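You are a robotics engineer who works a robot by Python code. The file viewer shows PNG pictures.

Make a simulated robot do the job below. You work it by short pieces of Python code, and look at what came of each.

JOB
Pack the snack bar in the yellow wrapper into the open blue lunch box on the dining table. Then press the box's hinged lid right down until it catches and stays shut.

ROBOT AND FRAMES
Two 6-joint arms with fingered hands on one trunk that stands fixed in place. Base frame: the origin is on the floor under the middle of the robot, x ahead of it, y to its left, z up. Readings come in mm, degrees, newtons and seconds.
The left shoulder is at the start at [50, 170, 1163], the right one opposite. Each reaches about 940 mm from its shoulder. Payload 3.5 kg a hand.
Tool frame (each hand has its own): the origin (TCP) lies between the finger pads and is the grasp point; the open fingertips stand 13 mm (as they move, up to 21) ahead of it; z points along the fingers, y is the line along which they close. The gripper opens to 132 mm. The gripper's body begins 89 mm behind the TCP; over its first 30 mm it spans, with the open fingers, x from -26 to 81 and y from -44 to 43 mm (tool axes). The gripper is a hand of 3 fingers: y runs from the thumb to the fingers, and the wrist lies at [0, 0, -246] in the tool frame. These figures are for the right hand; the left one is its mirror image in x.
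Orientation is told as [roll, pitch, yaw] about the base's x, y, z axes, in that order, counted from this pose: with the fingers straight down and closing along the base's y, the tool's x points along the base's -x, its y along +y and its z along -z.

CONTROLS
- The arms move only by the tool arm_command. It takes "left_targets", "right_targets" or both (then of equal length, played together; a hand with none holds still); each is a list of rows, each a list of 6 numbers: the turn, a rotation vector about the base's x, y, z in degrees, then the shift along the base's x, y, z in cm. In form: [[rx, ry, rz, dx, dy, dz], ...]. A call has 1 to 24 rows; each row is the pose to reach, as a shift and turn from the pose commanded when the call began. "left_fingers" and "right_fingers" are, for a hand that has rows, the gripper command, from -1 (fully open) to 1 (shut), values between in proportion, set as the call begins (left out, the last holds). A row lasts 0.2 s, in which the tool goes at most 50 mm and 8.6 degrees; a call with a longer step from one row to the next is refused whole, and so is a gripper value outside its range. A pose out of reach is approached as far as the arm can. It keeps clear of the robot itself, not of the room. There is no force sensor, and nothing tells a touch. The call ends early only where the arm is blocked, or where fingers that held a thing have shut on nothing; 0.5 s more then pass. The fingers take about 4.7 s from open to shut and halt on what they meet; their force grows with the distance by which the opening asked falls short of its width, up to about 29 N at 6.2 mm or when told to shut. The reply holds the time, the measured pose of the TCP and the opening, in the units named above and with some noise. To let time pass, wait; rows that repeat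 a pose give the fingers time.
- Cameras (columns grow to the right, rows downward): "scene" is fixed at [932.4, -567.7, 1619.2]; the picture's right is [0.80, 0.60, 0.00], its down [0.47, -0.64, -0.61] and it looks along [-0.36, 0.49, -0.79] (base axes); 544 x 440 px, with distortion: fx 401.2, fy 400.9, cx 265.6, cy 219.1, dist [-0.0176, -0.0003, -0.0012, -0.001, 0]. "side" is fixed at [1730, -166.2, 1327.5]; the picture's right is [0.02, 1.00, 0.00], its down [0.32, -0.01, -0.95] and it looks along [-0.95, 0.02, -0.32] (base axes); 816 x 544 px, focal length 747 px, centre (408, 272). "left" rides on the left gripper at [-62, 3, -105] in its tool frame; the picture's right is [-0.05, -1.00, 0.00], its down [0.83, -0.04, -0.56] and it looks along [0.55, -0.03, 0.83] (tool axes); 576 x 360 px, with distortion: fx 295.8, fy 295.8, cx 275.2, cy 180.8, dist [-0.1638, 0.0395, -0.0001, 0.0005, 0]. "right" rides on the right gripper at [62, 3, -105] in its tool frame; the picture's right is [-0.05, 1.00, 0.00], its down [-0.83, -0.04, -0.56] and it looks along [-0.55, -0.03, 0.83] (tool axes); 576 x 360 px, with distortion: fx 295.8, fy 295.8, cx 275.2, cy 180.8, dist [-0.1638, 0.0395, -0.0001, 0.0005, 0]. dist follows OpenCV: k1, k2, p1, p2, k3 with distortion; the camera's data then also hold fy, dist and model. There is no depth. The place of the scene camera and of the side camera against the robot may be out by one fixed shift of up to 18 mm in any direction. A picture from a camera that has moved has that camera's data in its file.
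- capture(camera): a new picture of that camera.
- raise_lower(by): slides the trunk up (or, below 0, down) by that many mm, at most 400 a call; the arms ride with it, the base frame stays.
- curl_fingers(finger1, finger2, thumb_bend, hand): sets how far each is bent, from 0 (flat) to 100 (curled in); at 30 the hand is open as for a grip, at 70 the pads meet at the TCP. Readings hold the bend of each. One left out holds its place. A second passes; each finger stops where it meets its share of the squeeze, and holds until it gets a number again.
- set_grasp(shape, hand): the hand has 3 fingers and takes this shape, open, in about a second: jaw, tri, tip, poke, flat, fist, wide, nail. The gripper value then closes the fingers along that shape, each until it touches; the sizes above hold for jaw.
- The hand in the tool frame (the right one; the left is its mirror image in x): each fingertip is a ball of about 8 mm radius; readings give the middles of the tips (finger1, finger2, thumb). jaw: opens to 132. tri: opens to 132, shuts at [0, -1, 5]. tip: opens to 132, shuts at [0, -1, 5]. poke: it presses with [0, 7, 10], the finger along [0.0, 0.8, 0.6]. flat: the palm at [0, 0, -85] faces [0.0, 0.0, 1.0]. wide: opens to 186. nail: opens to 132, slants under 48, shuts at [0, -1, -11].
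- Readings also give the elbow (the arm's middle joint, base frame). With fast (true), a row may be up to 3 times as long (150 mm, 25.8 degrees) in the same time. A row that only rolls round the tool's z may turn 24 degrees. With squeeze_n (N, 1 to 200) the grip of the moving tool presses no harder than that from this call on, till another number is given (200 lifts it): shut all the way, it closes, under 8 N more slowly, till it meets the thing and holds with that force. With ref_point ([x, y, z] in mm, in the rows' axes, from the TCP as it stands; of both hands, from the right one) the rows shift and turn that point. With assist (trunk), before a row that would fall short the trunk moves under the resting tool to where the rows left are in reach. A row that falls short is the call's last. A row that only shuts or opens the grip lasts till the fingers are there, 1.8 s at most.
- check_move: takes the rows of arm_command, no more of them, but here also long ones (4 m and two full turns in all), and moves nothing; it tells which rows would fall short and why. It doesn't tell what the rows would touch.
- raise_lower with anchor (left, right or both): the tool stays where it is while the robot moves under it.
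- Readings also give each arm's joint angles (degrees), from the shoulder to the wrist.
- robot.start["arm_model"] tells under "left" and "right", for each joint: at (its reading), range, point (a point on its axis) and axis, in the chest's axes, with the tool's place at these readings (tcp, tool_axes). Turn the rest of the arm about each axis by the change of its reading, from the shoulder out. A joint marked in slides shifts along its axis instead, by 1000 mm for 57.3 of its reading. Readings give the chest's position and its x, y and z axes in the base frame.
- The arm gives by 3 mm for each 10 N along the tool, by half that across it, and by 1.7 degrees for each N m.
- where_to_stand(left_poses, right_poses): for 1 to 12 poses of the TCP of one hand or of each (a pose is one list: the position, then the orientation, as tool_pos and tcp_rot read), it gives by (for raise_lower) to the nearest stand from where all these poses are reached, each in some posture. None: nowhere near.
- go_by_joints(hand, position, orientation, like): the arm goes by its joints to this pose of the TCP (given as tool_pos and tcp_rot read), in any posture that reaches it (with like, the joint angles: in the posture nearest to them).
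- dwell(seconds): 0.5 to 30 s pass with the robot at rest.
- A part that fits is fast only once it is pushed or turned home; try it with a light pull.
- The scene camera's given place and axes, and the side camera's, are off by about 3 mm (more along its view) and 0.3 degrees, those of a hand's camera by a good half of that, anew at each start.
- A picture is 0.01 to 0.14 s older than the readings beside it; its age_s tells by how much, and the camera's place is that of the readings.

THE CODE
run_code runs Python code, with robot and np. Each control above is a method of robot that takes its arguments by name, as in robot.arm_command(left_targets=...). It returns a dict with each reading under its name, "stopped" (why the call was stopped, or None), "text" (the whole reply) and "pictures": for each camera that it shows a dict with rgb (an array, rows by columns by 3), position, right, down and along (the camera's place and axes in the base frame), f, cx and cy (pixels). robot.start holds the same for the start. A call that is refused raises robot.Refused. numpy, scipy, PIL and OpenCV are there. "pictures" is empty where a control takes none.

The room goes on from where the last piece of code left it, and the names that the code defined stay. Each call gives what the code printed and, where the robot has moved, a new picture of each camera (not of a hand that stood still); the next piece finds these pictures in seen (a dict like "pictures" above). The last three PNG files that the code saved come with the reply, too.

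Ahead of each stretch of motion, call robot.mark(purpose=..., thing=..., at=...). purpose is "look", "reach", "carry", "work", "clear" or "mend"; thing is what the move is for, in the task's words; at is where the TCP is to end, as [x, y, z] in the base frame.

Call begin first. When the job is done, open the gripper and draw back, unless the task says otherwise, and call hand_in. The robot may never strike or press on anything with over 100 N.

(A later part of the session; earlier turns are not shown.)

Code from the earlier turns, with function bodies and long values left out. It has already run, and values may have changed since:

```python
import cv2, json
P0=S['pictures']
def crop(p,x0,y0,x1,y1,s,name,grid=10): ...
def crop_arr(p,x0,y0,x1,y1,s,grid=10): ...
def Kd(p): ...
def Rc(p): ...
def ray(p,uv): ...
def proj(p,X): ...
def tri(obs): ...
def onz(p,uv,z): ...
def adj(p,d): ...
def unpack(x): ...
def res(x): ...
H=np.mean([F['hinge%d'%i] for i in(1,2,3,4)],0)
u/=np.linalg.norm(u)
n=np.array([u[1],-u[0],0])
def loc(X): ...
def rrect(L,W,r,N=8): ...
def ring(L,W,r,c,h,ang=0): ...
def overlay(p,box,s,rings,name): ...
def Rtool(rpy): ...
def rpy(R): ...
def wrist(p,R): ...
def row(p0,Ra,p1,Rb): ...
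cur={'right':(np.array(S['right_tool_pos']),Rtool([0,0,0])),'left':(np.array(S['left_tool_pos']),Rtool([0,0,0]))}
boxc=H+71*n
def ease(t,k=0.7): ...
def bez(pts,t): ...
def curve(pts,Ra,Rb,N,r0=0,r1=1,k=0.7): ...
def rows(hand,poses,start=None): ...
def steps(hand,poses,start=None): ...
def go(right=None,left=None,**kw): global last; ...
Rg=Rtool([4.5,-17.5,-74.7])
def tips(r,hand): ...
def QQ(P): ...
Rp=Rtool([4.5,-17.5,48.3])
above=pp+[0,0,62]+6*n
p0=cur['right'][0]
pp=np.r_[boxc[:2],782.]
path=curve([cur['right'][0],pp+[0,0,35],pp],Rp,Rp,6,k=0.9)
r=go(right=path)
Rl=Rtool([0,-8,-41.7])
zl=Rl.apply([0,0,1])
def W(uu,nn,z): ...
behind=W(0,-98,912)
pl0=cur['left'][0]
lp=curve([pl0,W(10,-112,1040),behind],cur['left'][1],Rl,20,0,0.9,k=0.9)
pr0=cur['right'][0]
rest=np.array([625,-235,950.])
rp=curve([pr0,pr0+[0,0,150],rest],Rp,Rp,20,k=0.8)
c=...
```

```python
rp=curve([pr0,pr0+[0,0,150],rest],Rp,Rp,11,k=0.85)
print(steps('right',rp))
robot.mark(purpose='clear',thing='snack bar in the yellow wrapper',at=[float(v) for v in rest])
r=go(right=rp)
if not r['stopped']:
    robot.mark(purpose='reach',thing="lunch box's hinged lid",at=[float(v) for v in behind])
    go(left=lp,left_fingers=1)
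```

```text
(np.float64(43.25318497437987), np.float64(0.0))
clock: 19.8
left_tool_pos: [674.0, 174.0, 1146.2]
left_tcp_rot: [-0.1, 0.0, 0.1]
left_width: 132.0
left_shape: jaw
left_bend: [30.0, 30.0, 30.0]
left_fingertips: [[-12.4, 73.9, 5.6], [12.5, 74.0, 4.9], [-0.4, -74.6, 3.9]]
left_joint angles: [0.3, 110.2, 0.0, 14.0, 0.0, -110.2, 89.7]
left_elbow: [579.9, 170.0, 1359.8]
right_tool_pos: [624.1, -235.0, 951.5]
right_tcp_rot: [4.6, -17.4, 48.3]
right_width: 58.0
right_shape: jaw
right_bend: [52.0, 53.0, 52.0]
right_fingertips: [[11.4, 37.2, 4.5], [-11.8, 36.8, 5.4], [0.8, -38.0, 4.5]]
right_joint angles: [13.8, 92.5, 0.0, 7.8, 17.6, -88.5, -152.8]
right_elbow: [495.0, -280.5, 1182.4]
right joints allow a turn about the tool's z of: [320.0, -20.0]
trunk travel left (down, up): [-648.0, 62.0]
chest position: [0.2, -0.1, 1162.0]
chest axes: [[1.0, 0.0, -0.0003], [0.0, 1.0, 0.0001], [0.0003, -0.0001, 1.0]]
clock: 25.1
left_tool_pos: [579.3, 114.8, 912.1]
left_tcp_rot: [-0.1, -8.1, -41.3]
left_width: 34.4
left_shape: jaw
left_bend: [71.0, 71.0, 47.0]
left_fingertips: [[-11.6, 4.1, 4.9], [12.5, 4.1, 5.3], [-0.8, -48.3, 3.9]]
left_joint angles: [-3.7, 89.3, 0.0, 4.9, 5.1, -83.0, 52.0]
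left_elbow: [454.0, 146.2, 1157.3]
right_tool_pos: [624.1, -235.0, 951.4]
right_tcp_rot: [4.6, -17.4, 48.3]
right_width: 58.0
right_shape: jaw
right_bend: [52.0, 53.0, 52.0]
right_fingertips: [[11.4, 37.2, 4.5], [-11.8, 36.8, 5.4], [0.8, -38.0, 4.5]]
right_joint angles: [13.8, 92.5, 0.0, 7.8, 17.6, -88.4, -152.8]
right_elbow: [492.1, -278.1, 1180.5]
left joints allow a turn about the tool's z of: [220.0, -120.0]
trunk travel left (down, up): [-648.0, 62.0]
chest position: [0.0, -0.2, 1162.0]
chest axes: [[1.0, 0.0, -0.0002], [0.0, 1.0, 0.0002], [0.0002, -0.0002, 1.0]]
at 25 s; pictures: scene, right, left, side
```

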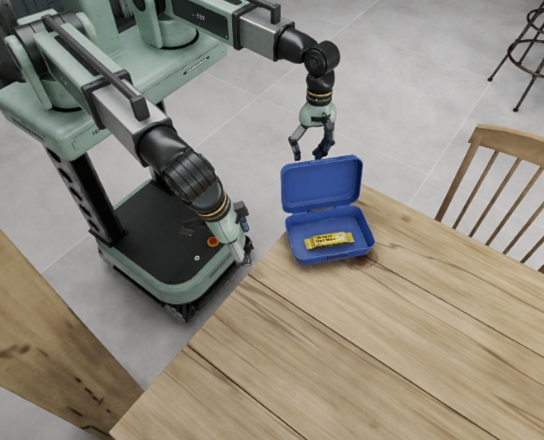

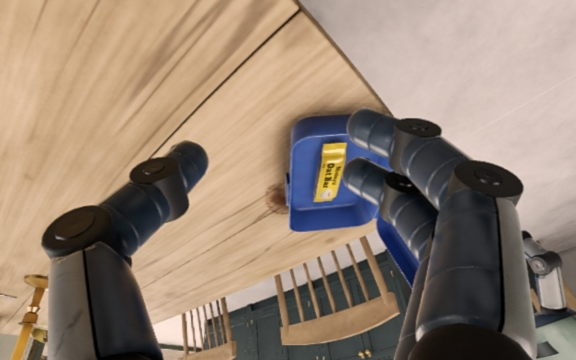

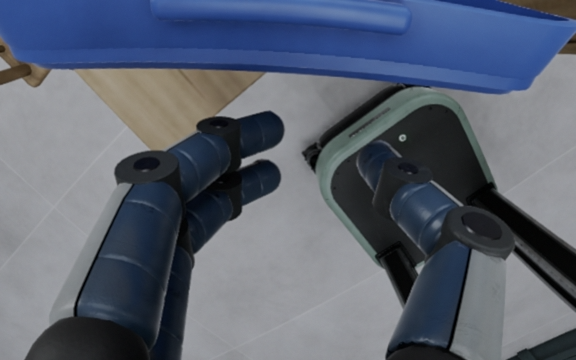

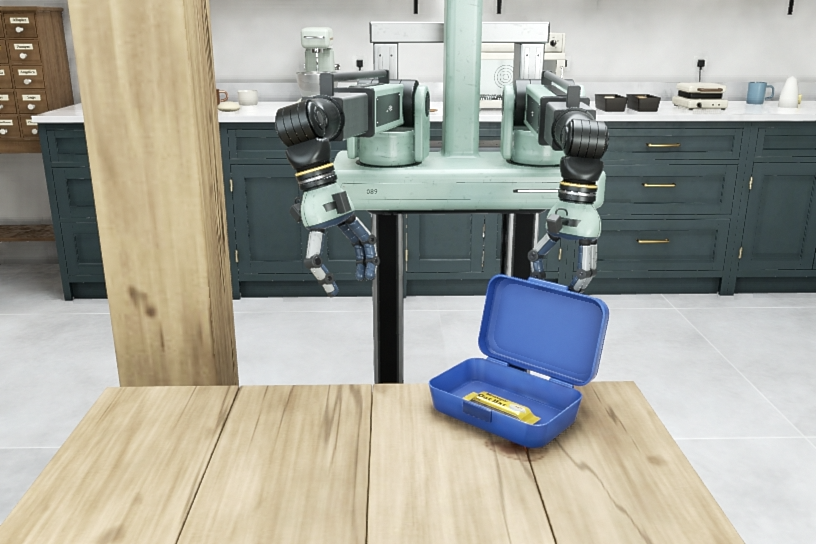

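```python
def arc(th):
    r=np.interp(th,[0,60,106],[128,116,116]); h=38; a=np.radians(th)
    return W(0,r*np.cos(a)-h*np.sin(a)-12.6,H[2]+r*np.sin(a)+h*np.cos(a)+3.3)
pts=[W(0,-92,911),W(0,-82,911),arc(101),arc(95),arc(89),arc(83),arc(78)]
for p in pts: print(loc(p))
robot.mark(purpose='work',thing="lunch box's hinged lid",at=[float(v) for v in arc(0)])
go(left=[(p,Rl) for p in pts],left_fingers=1,squeeze_n=200)
```

```text
[  0.   -92.   108.73]
[ -0.   -82.   108.73]
[ -0.   -72.04 109.92]
[ -0.   -60.57 115.55]
[ -0.   -48.57 119.95]
[ -0.   -36.18 123.07]
[  0.   -25.65 124.67]
clock: 27.6
left_tool_pos: [634.1, 64.9, 925.6]
left_tcp_rot: [0.0, -8.0, -41.9]
left_width: 0.0
left_shape: jaw
left_bend: [71.0, 71.0, 69.0]
left_fingertips: [[-11.6, 4.1, 4.9], [12.5, 4.1, 5.3], [0.1, -12.0, 4.8]]
left_joint angles: [-8.3, 90.8, 0.0, 8.3, 4.5, -84.3, 56.2]
left_elbow: [506.0, 105.1, 1168.8]
right_tool_pos: [624.1, -235.0, 951.4]
right_tcp_rot: [4.6, -17.4, 48.3]
right_width: 58.0
right_shape: jaw
right_bend: [52.0, 53.0, 52.0]
right_fingertips: [[11.4, 37.2, 4.5], [-11.8, 36.8, 5.4], [0.8, -38.0, 4.5]]
right_joint angles: [13.8, 92.5, 0.0, 7.8, 17.6, -88.4, -152.8]
right_elbow: [492.1, -278.1, 1180.5]
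left joints allow a turn about the tool's z of: [220.0, -110.0]
trunk travel left (down, up): [-648.0, 62.0]
chest position: [0.1, -0.3, 1162.0]
chest axes: [[1.0, 0.0, -0.0002], [0.0, 1.0, 0.0002], [0.0002, -0.0002, 1.0]]
at 28 s; pictures: scene, left, side
```

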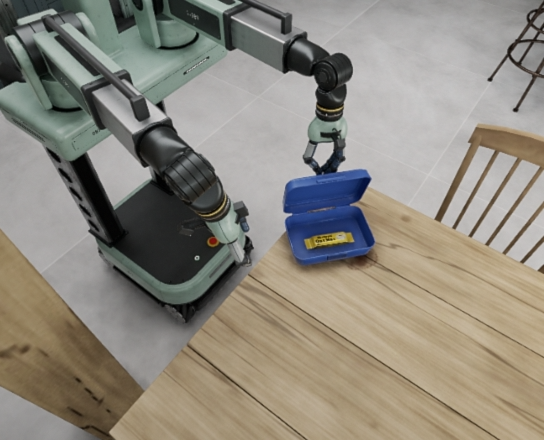

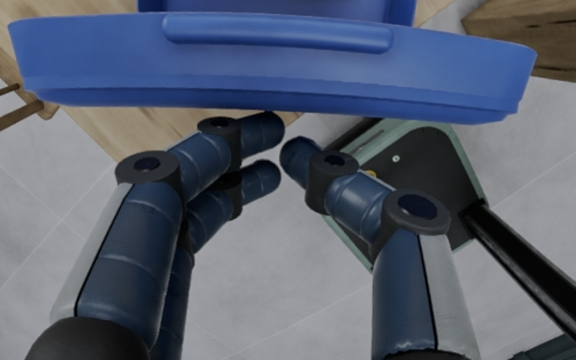

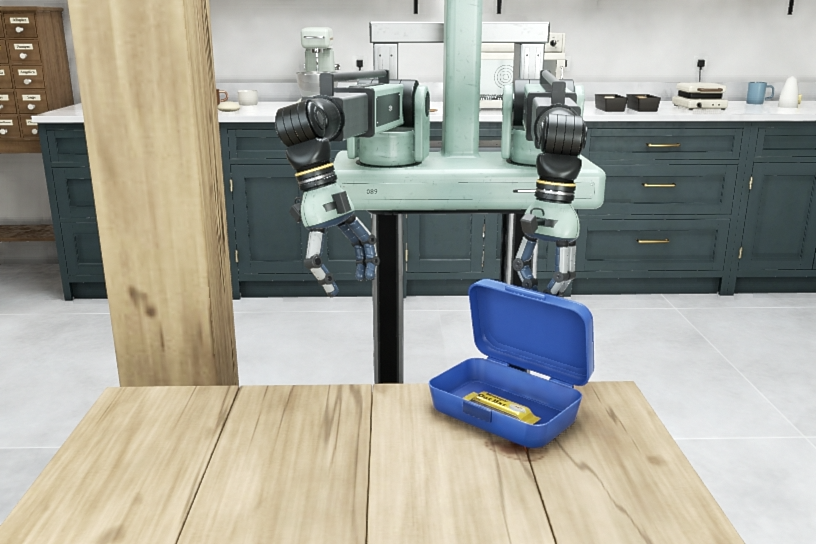

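```python
ths=[74,68,61,53,45,37,29,22,16,11,7,4,2,0]
robot.mark(purpose='work',thing="lunch box's hinged lid",at=[float(v) for v in arc(0)])
r=go(left=[(arc(t),Rl) for t in ths])
print(cur['left'][0],loc(r['left_tool_pos']),[loc(t) for t in tips(r,'left')])
def look():
    P={c:robot.capture(camera=c)['pictures'][c] for c in('side','right','scene')}
    crop(P['side'],415,330,605,460,6,'a.png')
    crop(P['right'],260,95,420,245,6,'b.png')
    crop(P['scene'],270,175,390,275,8,'c.png')
    return P
P3=look()
```

```text
clock: 31.0
left_tool_pos: [739.1, -25.9, 848.1]
left_tcp_rot: [0.0, -7.8, -41.9]
left_width: 0.0
left_shape: jaw
left_bend: [72.0, 73.0, 71.0]
left_fingertips: [[-12.3, 1.1, 4.1], [12.3, 1.6, 3.0], [0.4, -6.2, 2.9]]
left_joint angles: [-14.6, 84.2, 0.0, 15.5, 3.7, -77.3, 62.1]
left_elbow: [618.4, 24.4, 1103.8]
right_tool_pos: [624.9, -235.1, 951.7]
right_tcp_rot: [4.6, -17.5, 48.4]
right_width: 58.0
right_shape: jaw
right_bend: [52.0, 53.0, 52.0]
right_fingertips: [[11.4, 37.2, 4.5], [-11.8, 36.8, 5.4], [0.8, -38.0, 4.5]]
right_joint angles: [13.8, 92.4, 0.0, 7.8, 17.6, -88.4, -152.8]
right_elbow: [492.1, -278.5, 1181.8]
left joints allow a turn about the tool's z of: [230.0, -110.0]
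trunk travel left (down, up): [-648.0, 62.0]
chest position: [0.2, 0.0, 1162.8]
chest axes: [[1.0, 0.0001, 0.0005], [-0.0001, 1.0, 0.0001], [-0.0005, -0.0001, 1.0]]
[738.19 -27.57 843.57] [  1.85 114.97  45.83] [array([  2.92, 127.72,  43.44]), array([  3.49, 103.2 ,  41.19]), array([ -4.35, 114.95,  42.91])]
at 31 s; pictures: scene, left, side, a.png, b.png, c.png
```

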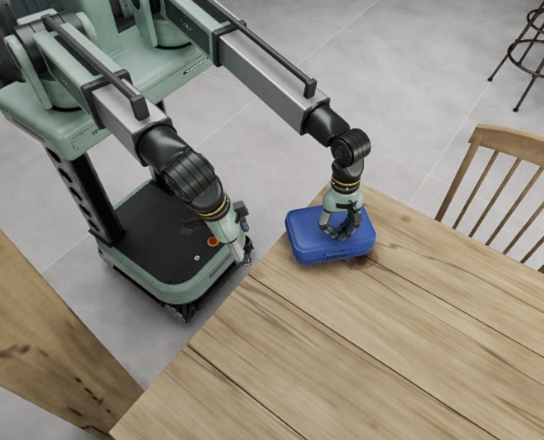

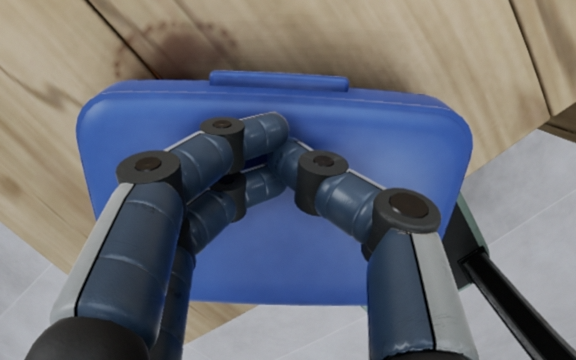

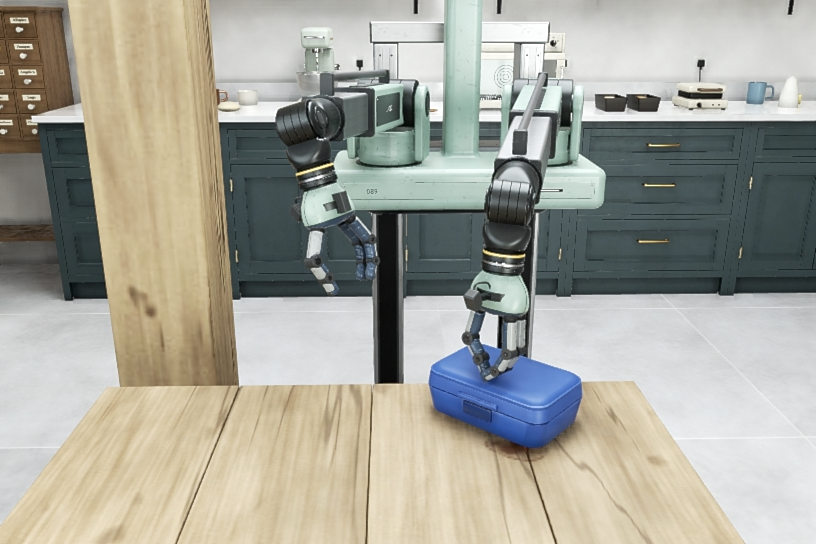

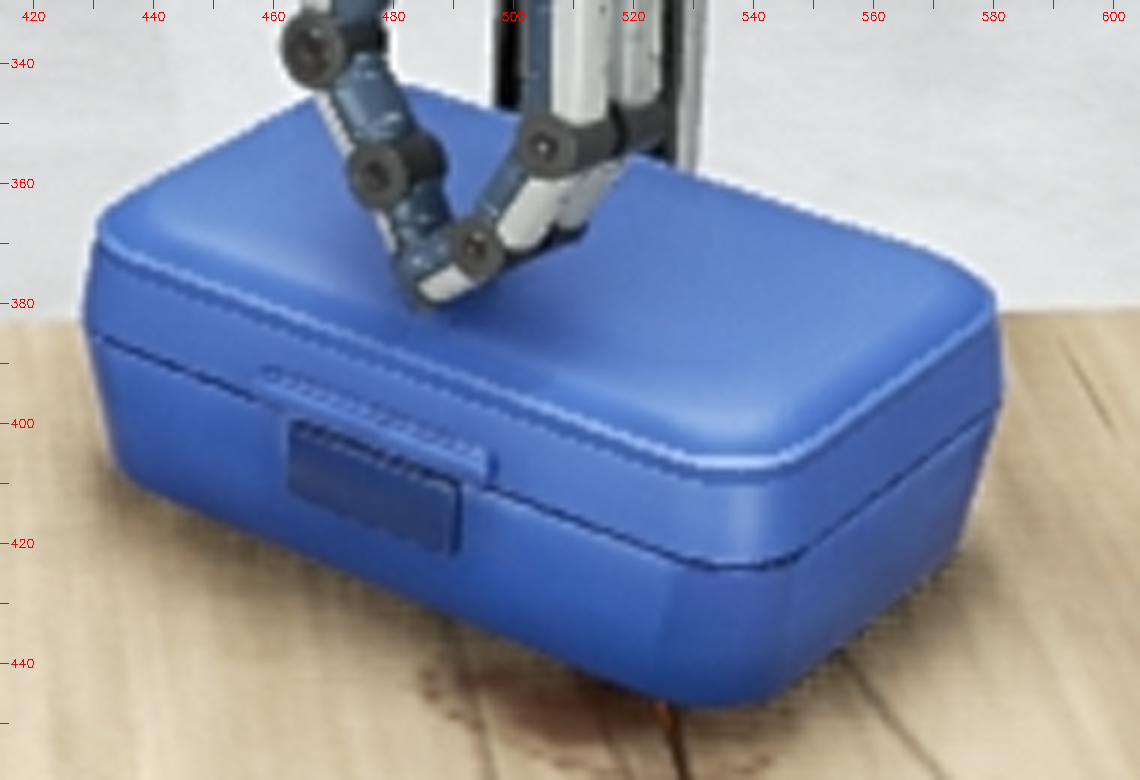

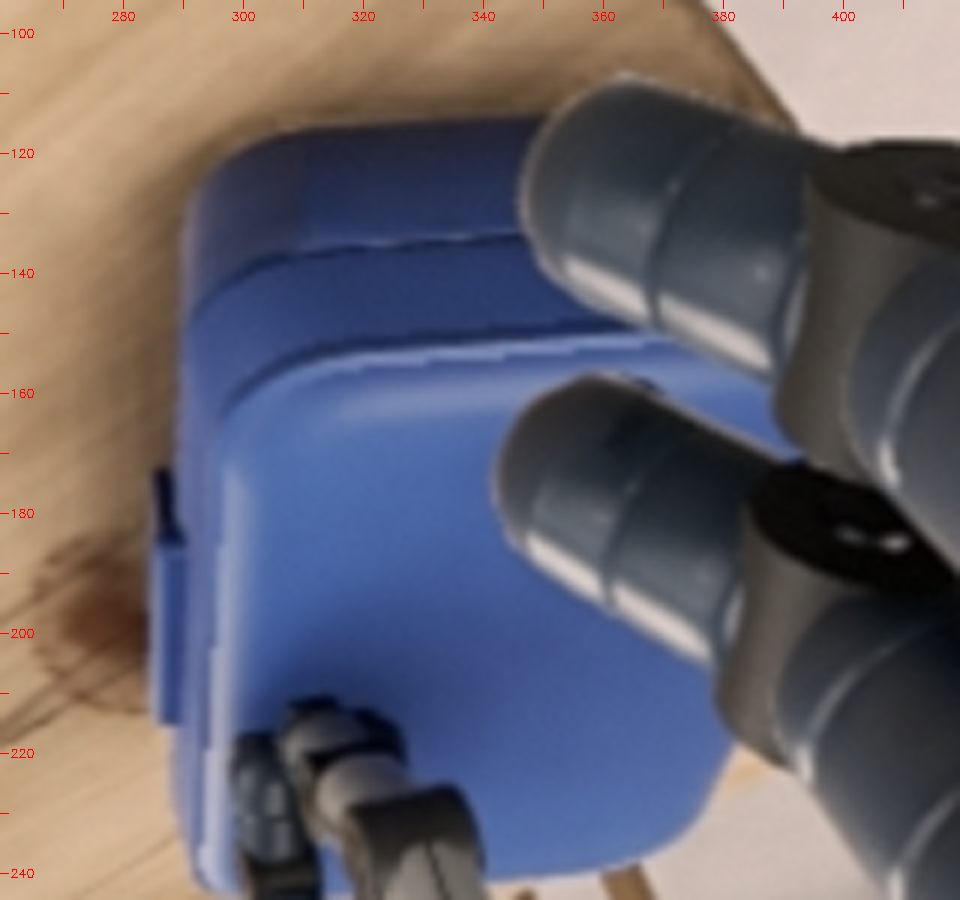

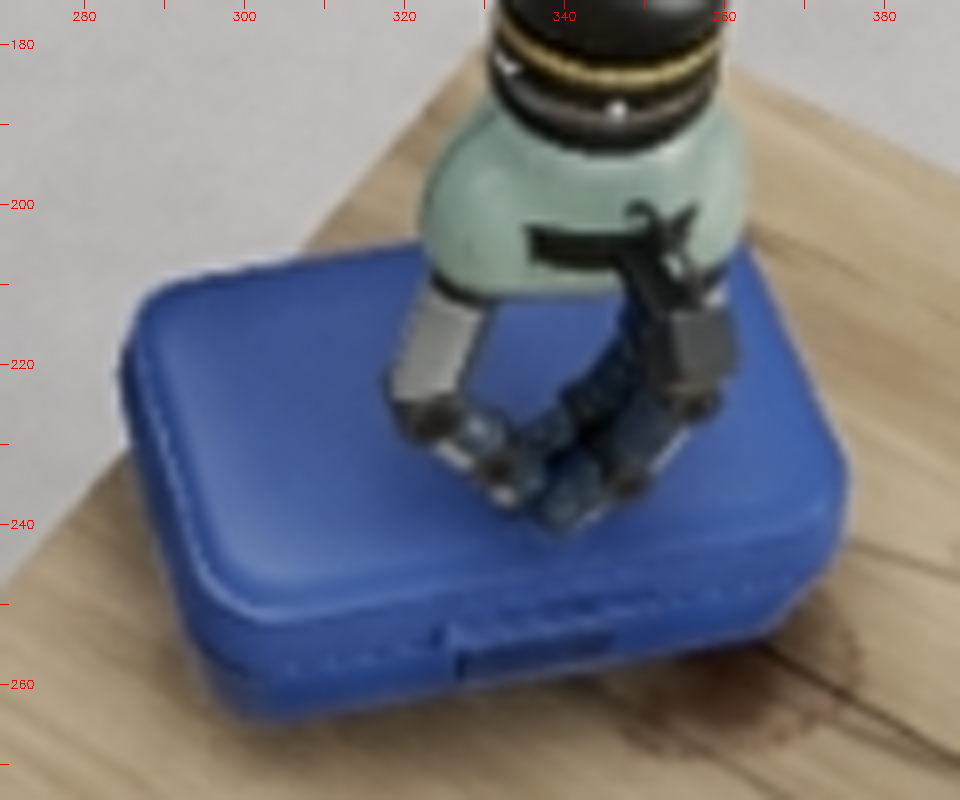

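```python
p0=cur['left'][0]
robot.mark(purpose='work',thing="lunch box's hinged lid",at=[float(v) for v in p0-[0,0,6]])
r=go(left=[(p0-[0,0,d],Rl) for d in(2,4,6)])
print(cur['left'][0],loc(r['left_tool_pos']),[loc(t) for t in tips(r,'left')])
P4=look()
def shift(a,b,box):
    x0,y0,x1,y1=box
    A=cv2.cvtColor(np.ascontiguousarray(a['rgb'][y0:y1,x0:x1]),cv2.COLOR_RGB2GRAY).astype(np.float32);B=cv2.cvtColor(np.ascontiguousarray(b['rgb'][y0:y1,x0:x1]),cv2.COLOR_RGB2GRAY).astype(np.float32)
    cc,M=cv2.findTransformECC(A,B,np.eye(2,3,dtype=np.float32),cv2.MOTION_TRANSLATION,(3,200,1e-6),None,3);return cc,M[:,2]
print('lid',shift(P3['side'],P4['side'],(515,395,560,415)),'base',shift(P3['side'],P4['side'],(505,432,560,455)))
```

```text
clock: 32.0
left_tool_pos: [739.6, -27.6, 846.2]
left_tcp_rot: [0.1, -8.0, -42.1]
left_width: 0.0
left_shape: jaw
left_bend: [74.0, 75.0, 74.0]
left_fingertips: [[-12.0, -0.4, 3.3], [12.5, -1.7, 0.6], [0.0, -1.1, 0.6]]
left_joint angles: [-14.6, 84.0, 0.0, 15.5, 3.7, -76.9, 62.1]
left_elbow: [619.5, 21.3, 1097.3]
right_tool_pos: [624.7, -235.2, 951.9]
right_tcp_rot: [4.6, -17.5, 48.4]
right_width: 58.0
right_shape: jaw
right_bend: [52.0, 53.0, 52.0]
right_fingertips: [[11.4, 37.2, 4.5], [-11.8, 36.8, 5.4], [0.8, -38.0, 4.5]]
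right_joint angles: [13.8, 92.4, 0.0, 7.8, 17.6, -88.4, -152.8]
right_elbow: [494.7, -281.2, 1181.6]
left joints allow a turn about the tool's z of: [230.0, -110.0]
trunk travel left (down, up): [-648.0, 62.0]
chest position: [-0.1, -0.1, 1162.9]
chest axes: [[1.0, 0.0, 0.0008], [0.0, 1.0, 0.0001], [-0.0008, -0.0001, 1.0]]
[738.19 -27.57 837.57] [  0.92 116.48  43.93] [array([  0.44, 128.81,  42.34]), array([ -0.7 , 104.17,  41.6 ]), array([ -0.18, 116.55,  43.34])]
lid (0.9978039693273564, array([-0.07, -0.02], dtype=float32)) base (0.998732994578528, array([-0.1 ,  0.02], dtype=float32))
at 32 s; pictures: scene, side, a.png, b.png, c.png
```

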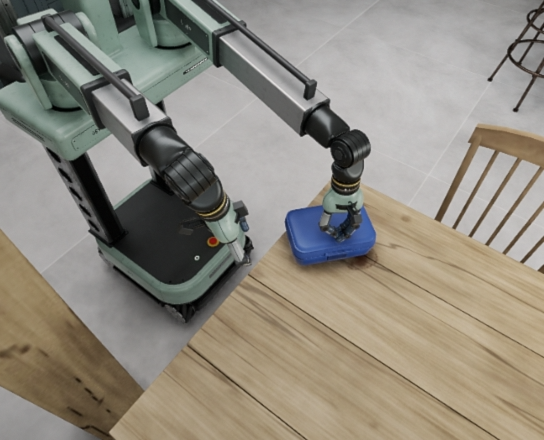

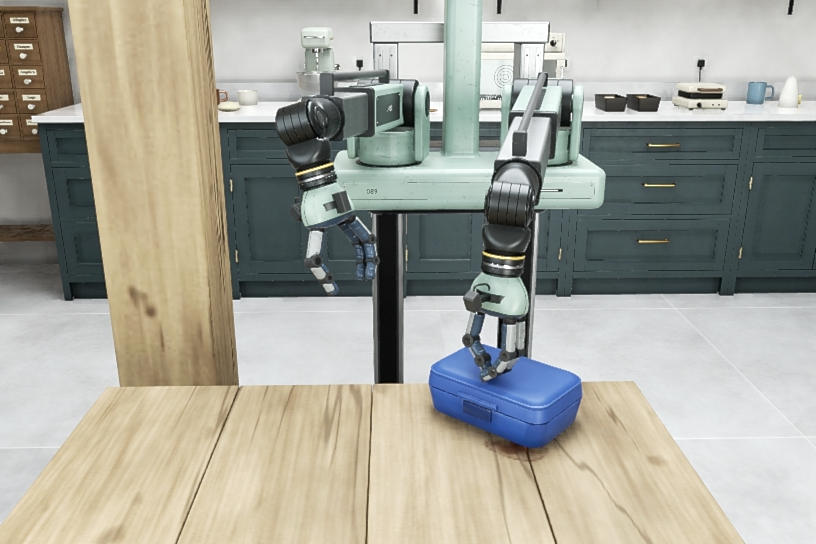

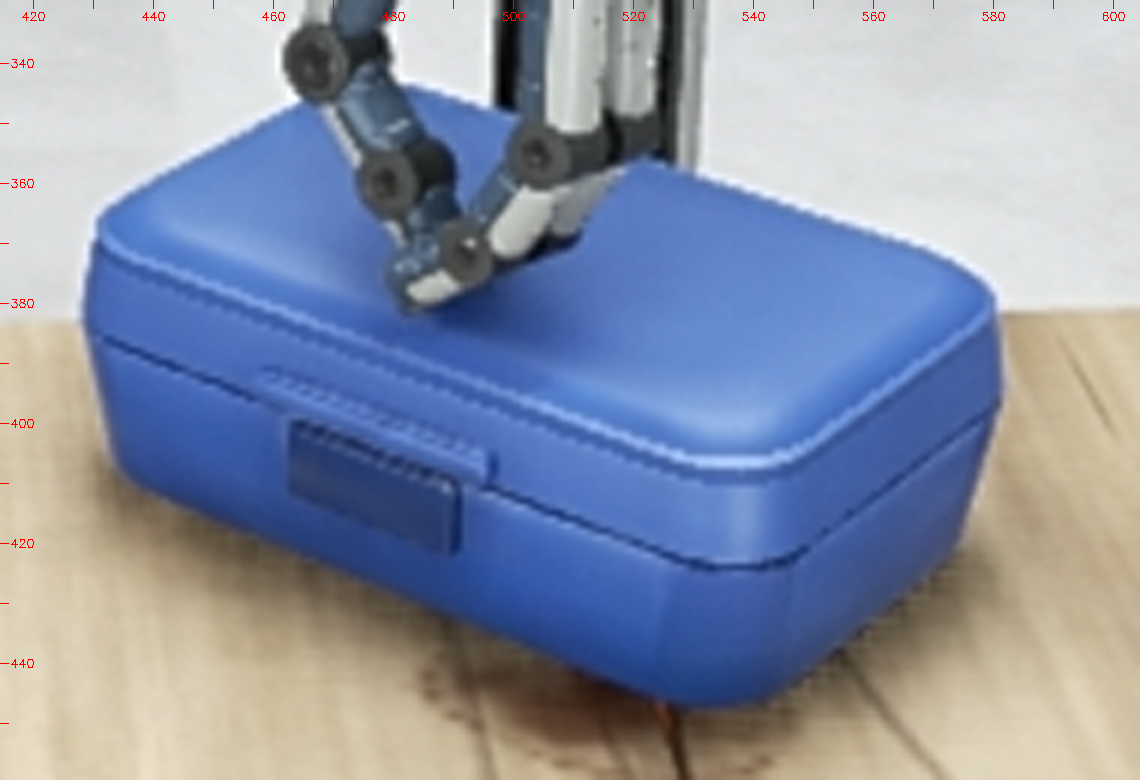

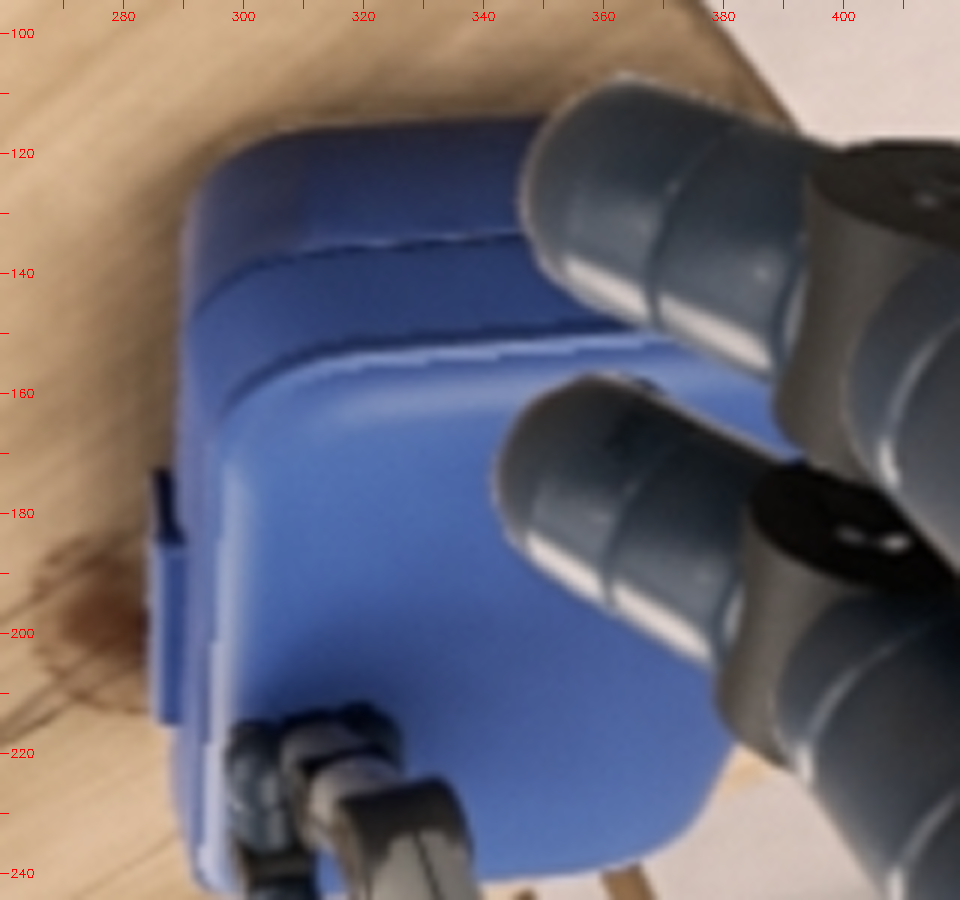

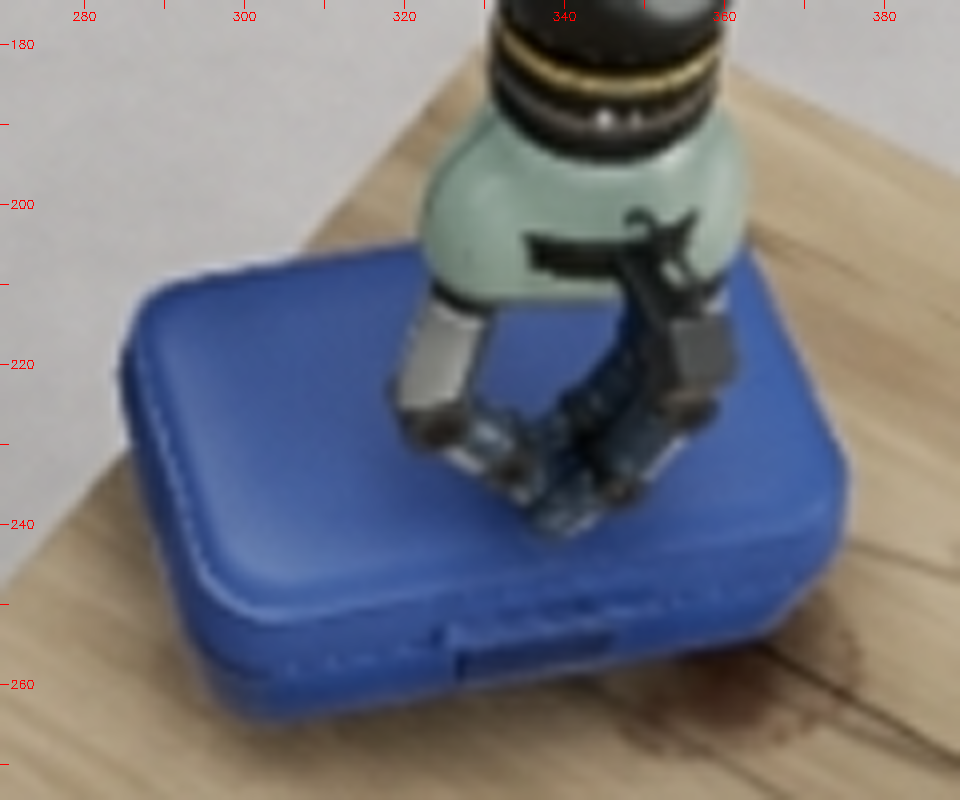

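```python
p0=cur['left'][0]; restl=np.array([635,140,1000.])
lp=curve([p0,p0+[0,0,120],restl],Rl,Rl,11,k=0.8)
print(steps('left',lp))
robot.mark(purpose='clear',thing="lunch box's hinged lid",at=[float(v) for v in restl])
r=go(left=lp,left_fingers=-0.2)
P5=look()
print('lid',shift(P4['side'],P5['side'],(515,395,560,415)),'tab',shift(P4['side'],P5['side'],(452,388,500,408)),'base',shift(P4['side'],P5['side'],(505,432,560,455)),'base vs start',shift(P0['side'],P5['side'],(505,432,560,455)))
```

```text
(np.float64(35.19377485366316), np.float64(0.0))
clock: 34.8
left_tool_pos: [637.0, 140.1, 999.4]
left_tcp_rot: [-0.1, -8.1, -41.7]
left_width: 78.5
left_shape: jaw
left_bend: [46.0, 46.0, 46.0]
left_fingertips: [[-11.7, 47.4, 5.8], [12.0, 47.6, 4.9], [0.6, -47.8, 3.4]]
left_joint angles: [-0.7, 98.3, 0.0, 8.4, 5.4, -92.2, 49.4]
left_elbow: [513.0, 162.4, 1231.1]
right_tool_pos: [622.8, -234.2, 951.9]
right_tcp_rot: [4.5, -17.4, 48.5]
right_width: 58.0
right_shape: jaw
right_bend: [52.0, 53.0, 52.0]
right_fingertips: [[11.4, 37.2, 4.5], [-11.8, 36.8, 5.4], [0.8, -38.0, 4.5]]
right_joint angles: [13.8, 92.5, 0.0, 7.8, 17.6, -88.4, -152.8]
right_elbow: [493.5, -279.7, 1182.1]
left joints allow a turn about the tool's z of: [220.0, -120.0]
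trunk travel left (down, up): [-648.0, 62.0]
chest position: [0.7, -0.2, 1161.9]
chest axes: [[1.0, 0.0, -0.0003], [0.0, 1.0, 0.0002], [0.0003, -0.0002, 1.0]]
lid (0.9524588411001651, array([-0.34,  0.  ], dtype=float32)) tab (0.7875962076765414, array([0.07, 0.  ], dtype=float32)) base (0.9893032834140584, array([ 0.11, -0.17], dtype=float32)) base vs start (0.9411819718214005, array([-0.44,  0.2 ], dtype=float32))
at 35 s; pictures: scene, left, side, a.png, b.png, c.png
```

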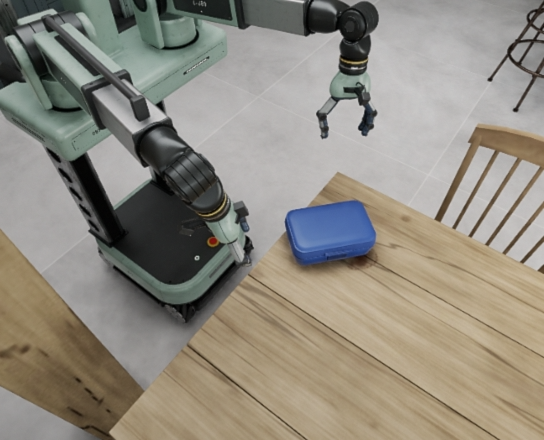

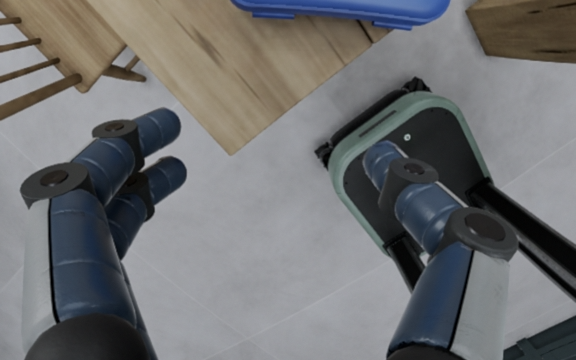

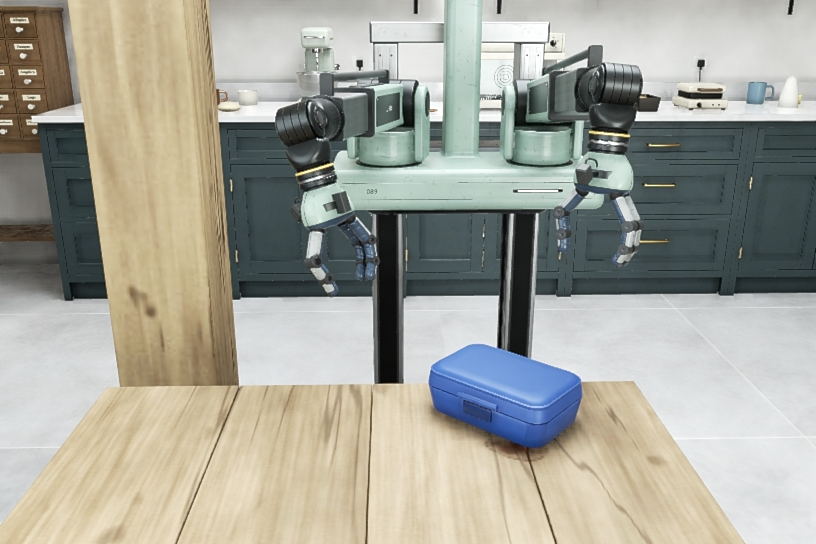

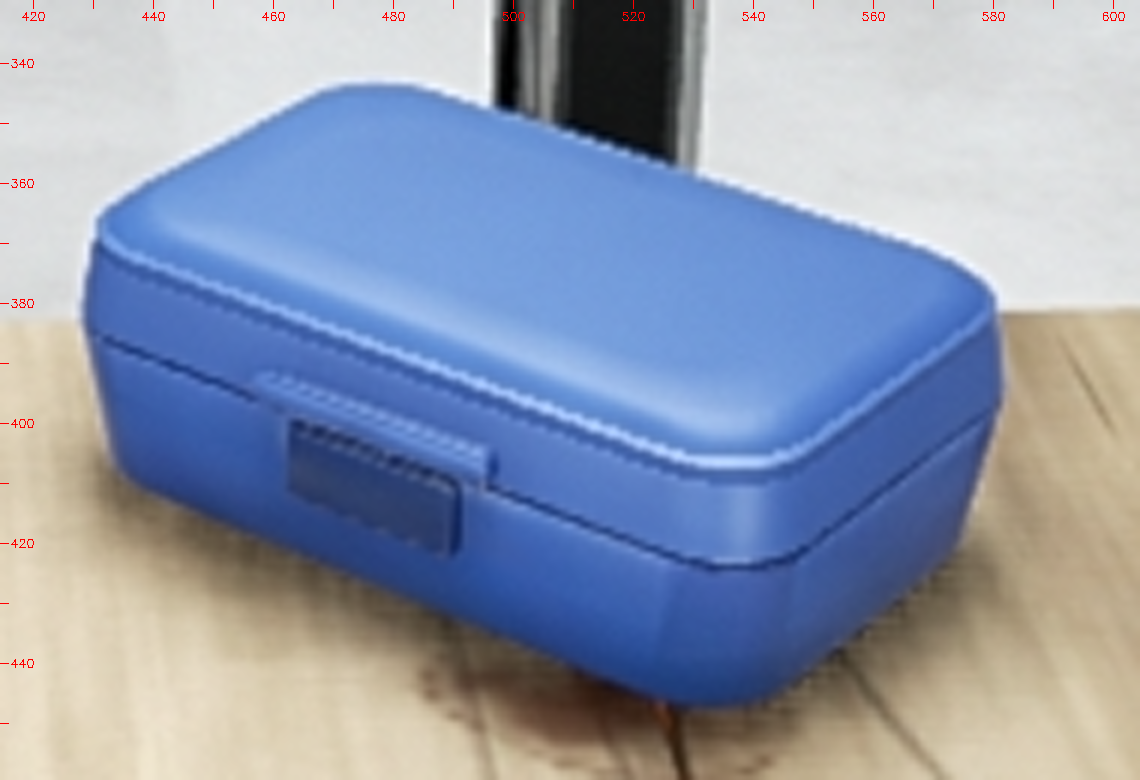

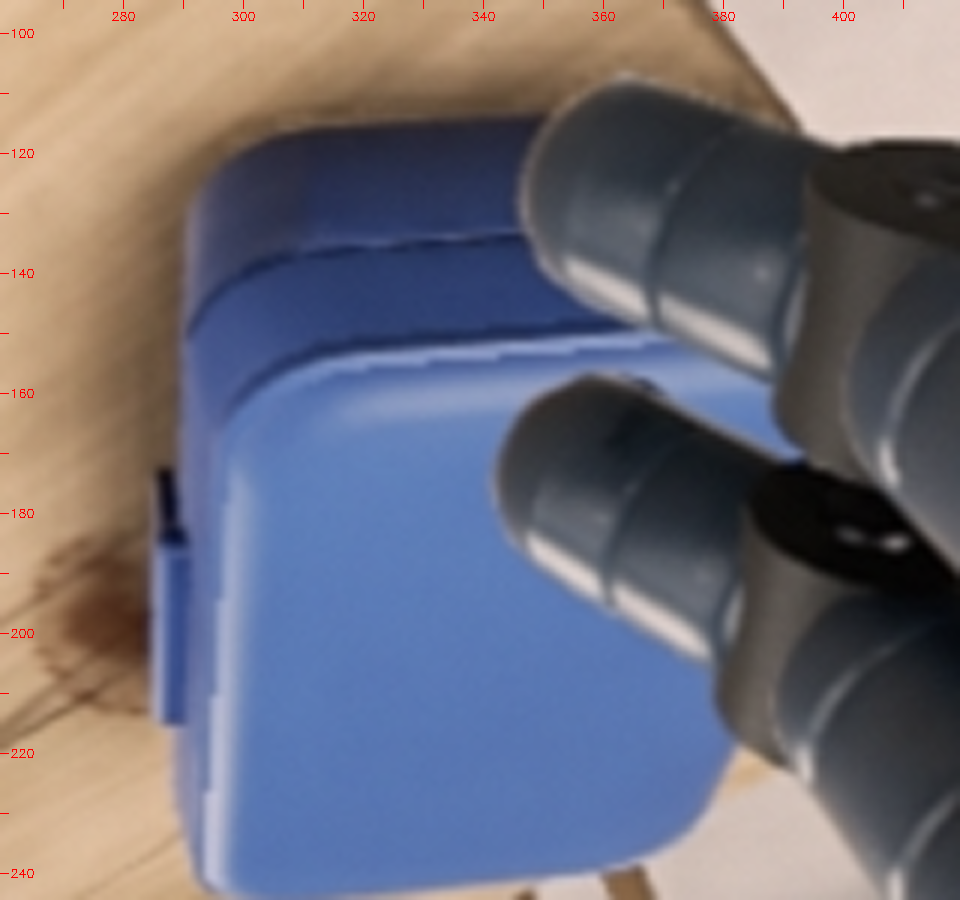

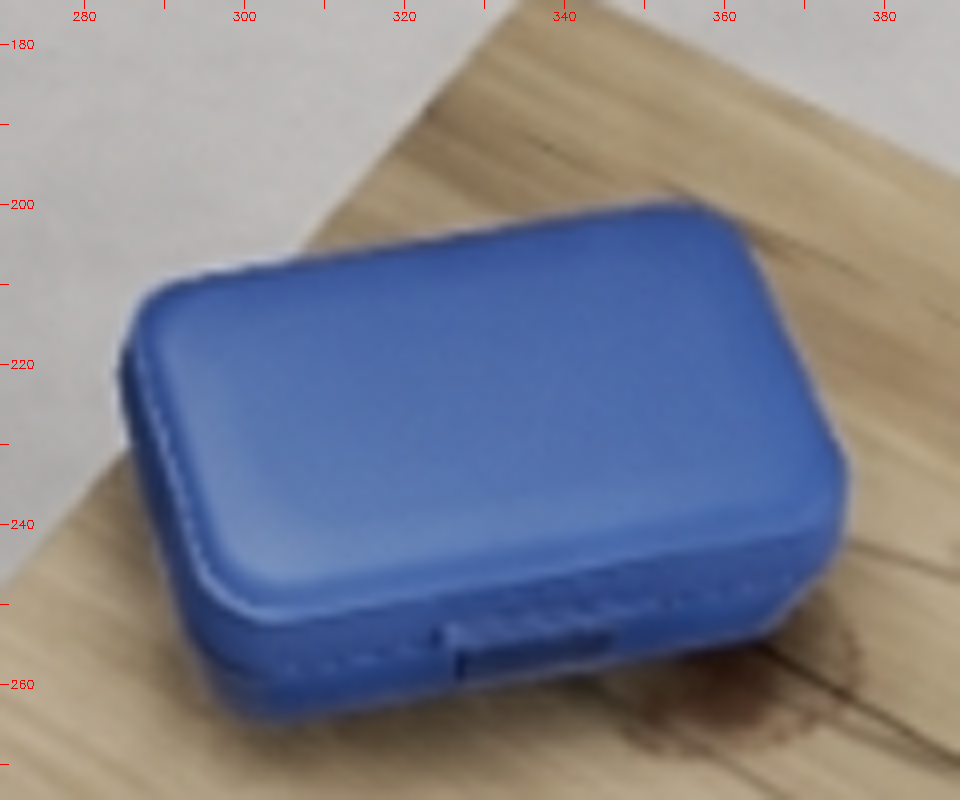

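Request:
hand_in()

```text
Handed in.
```

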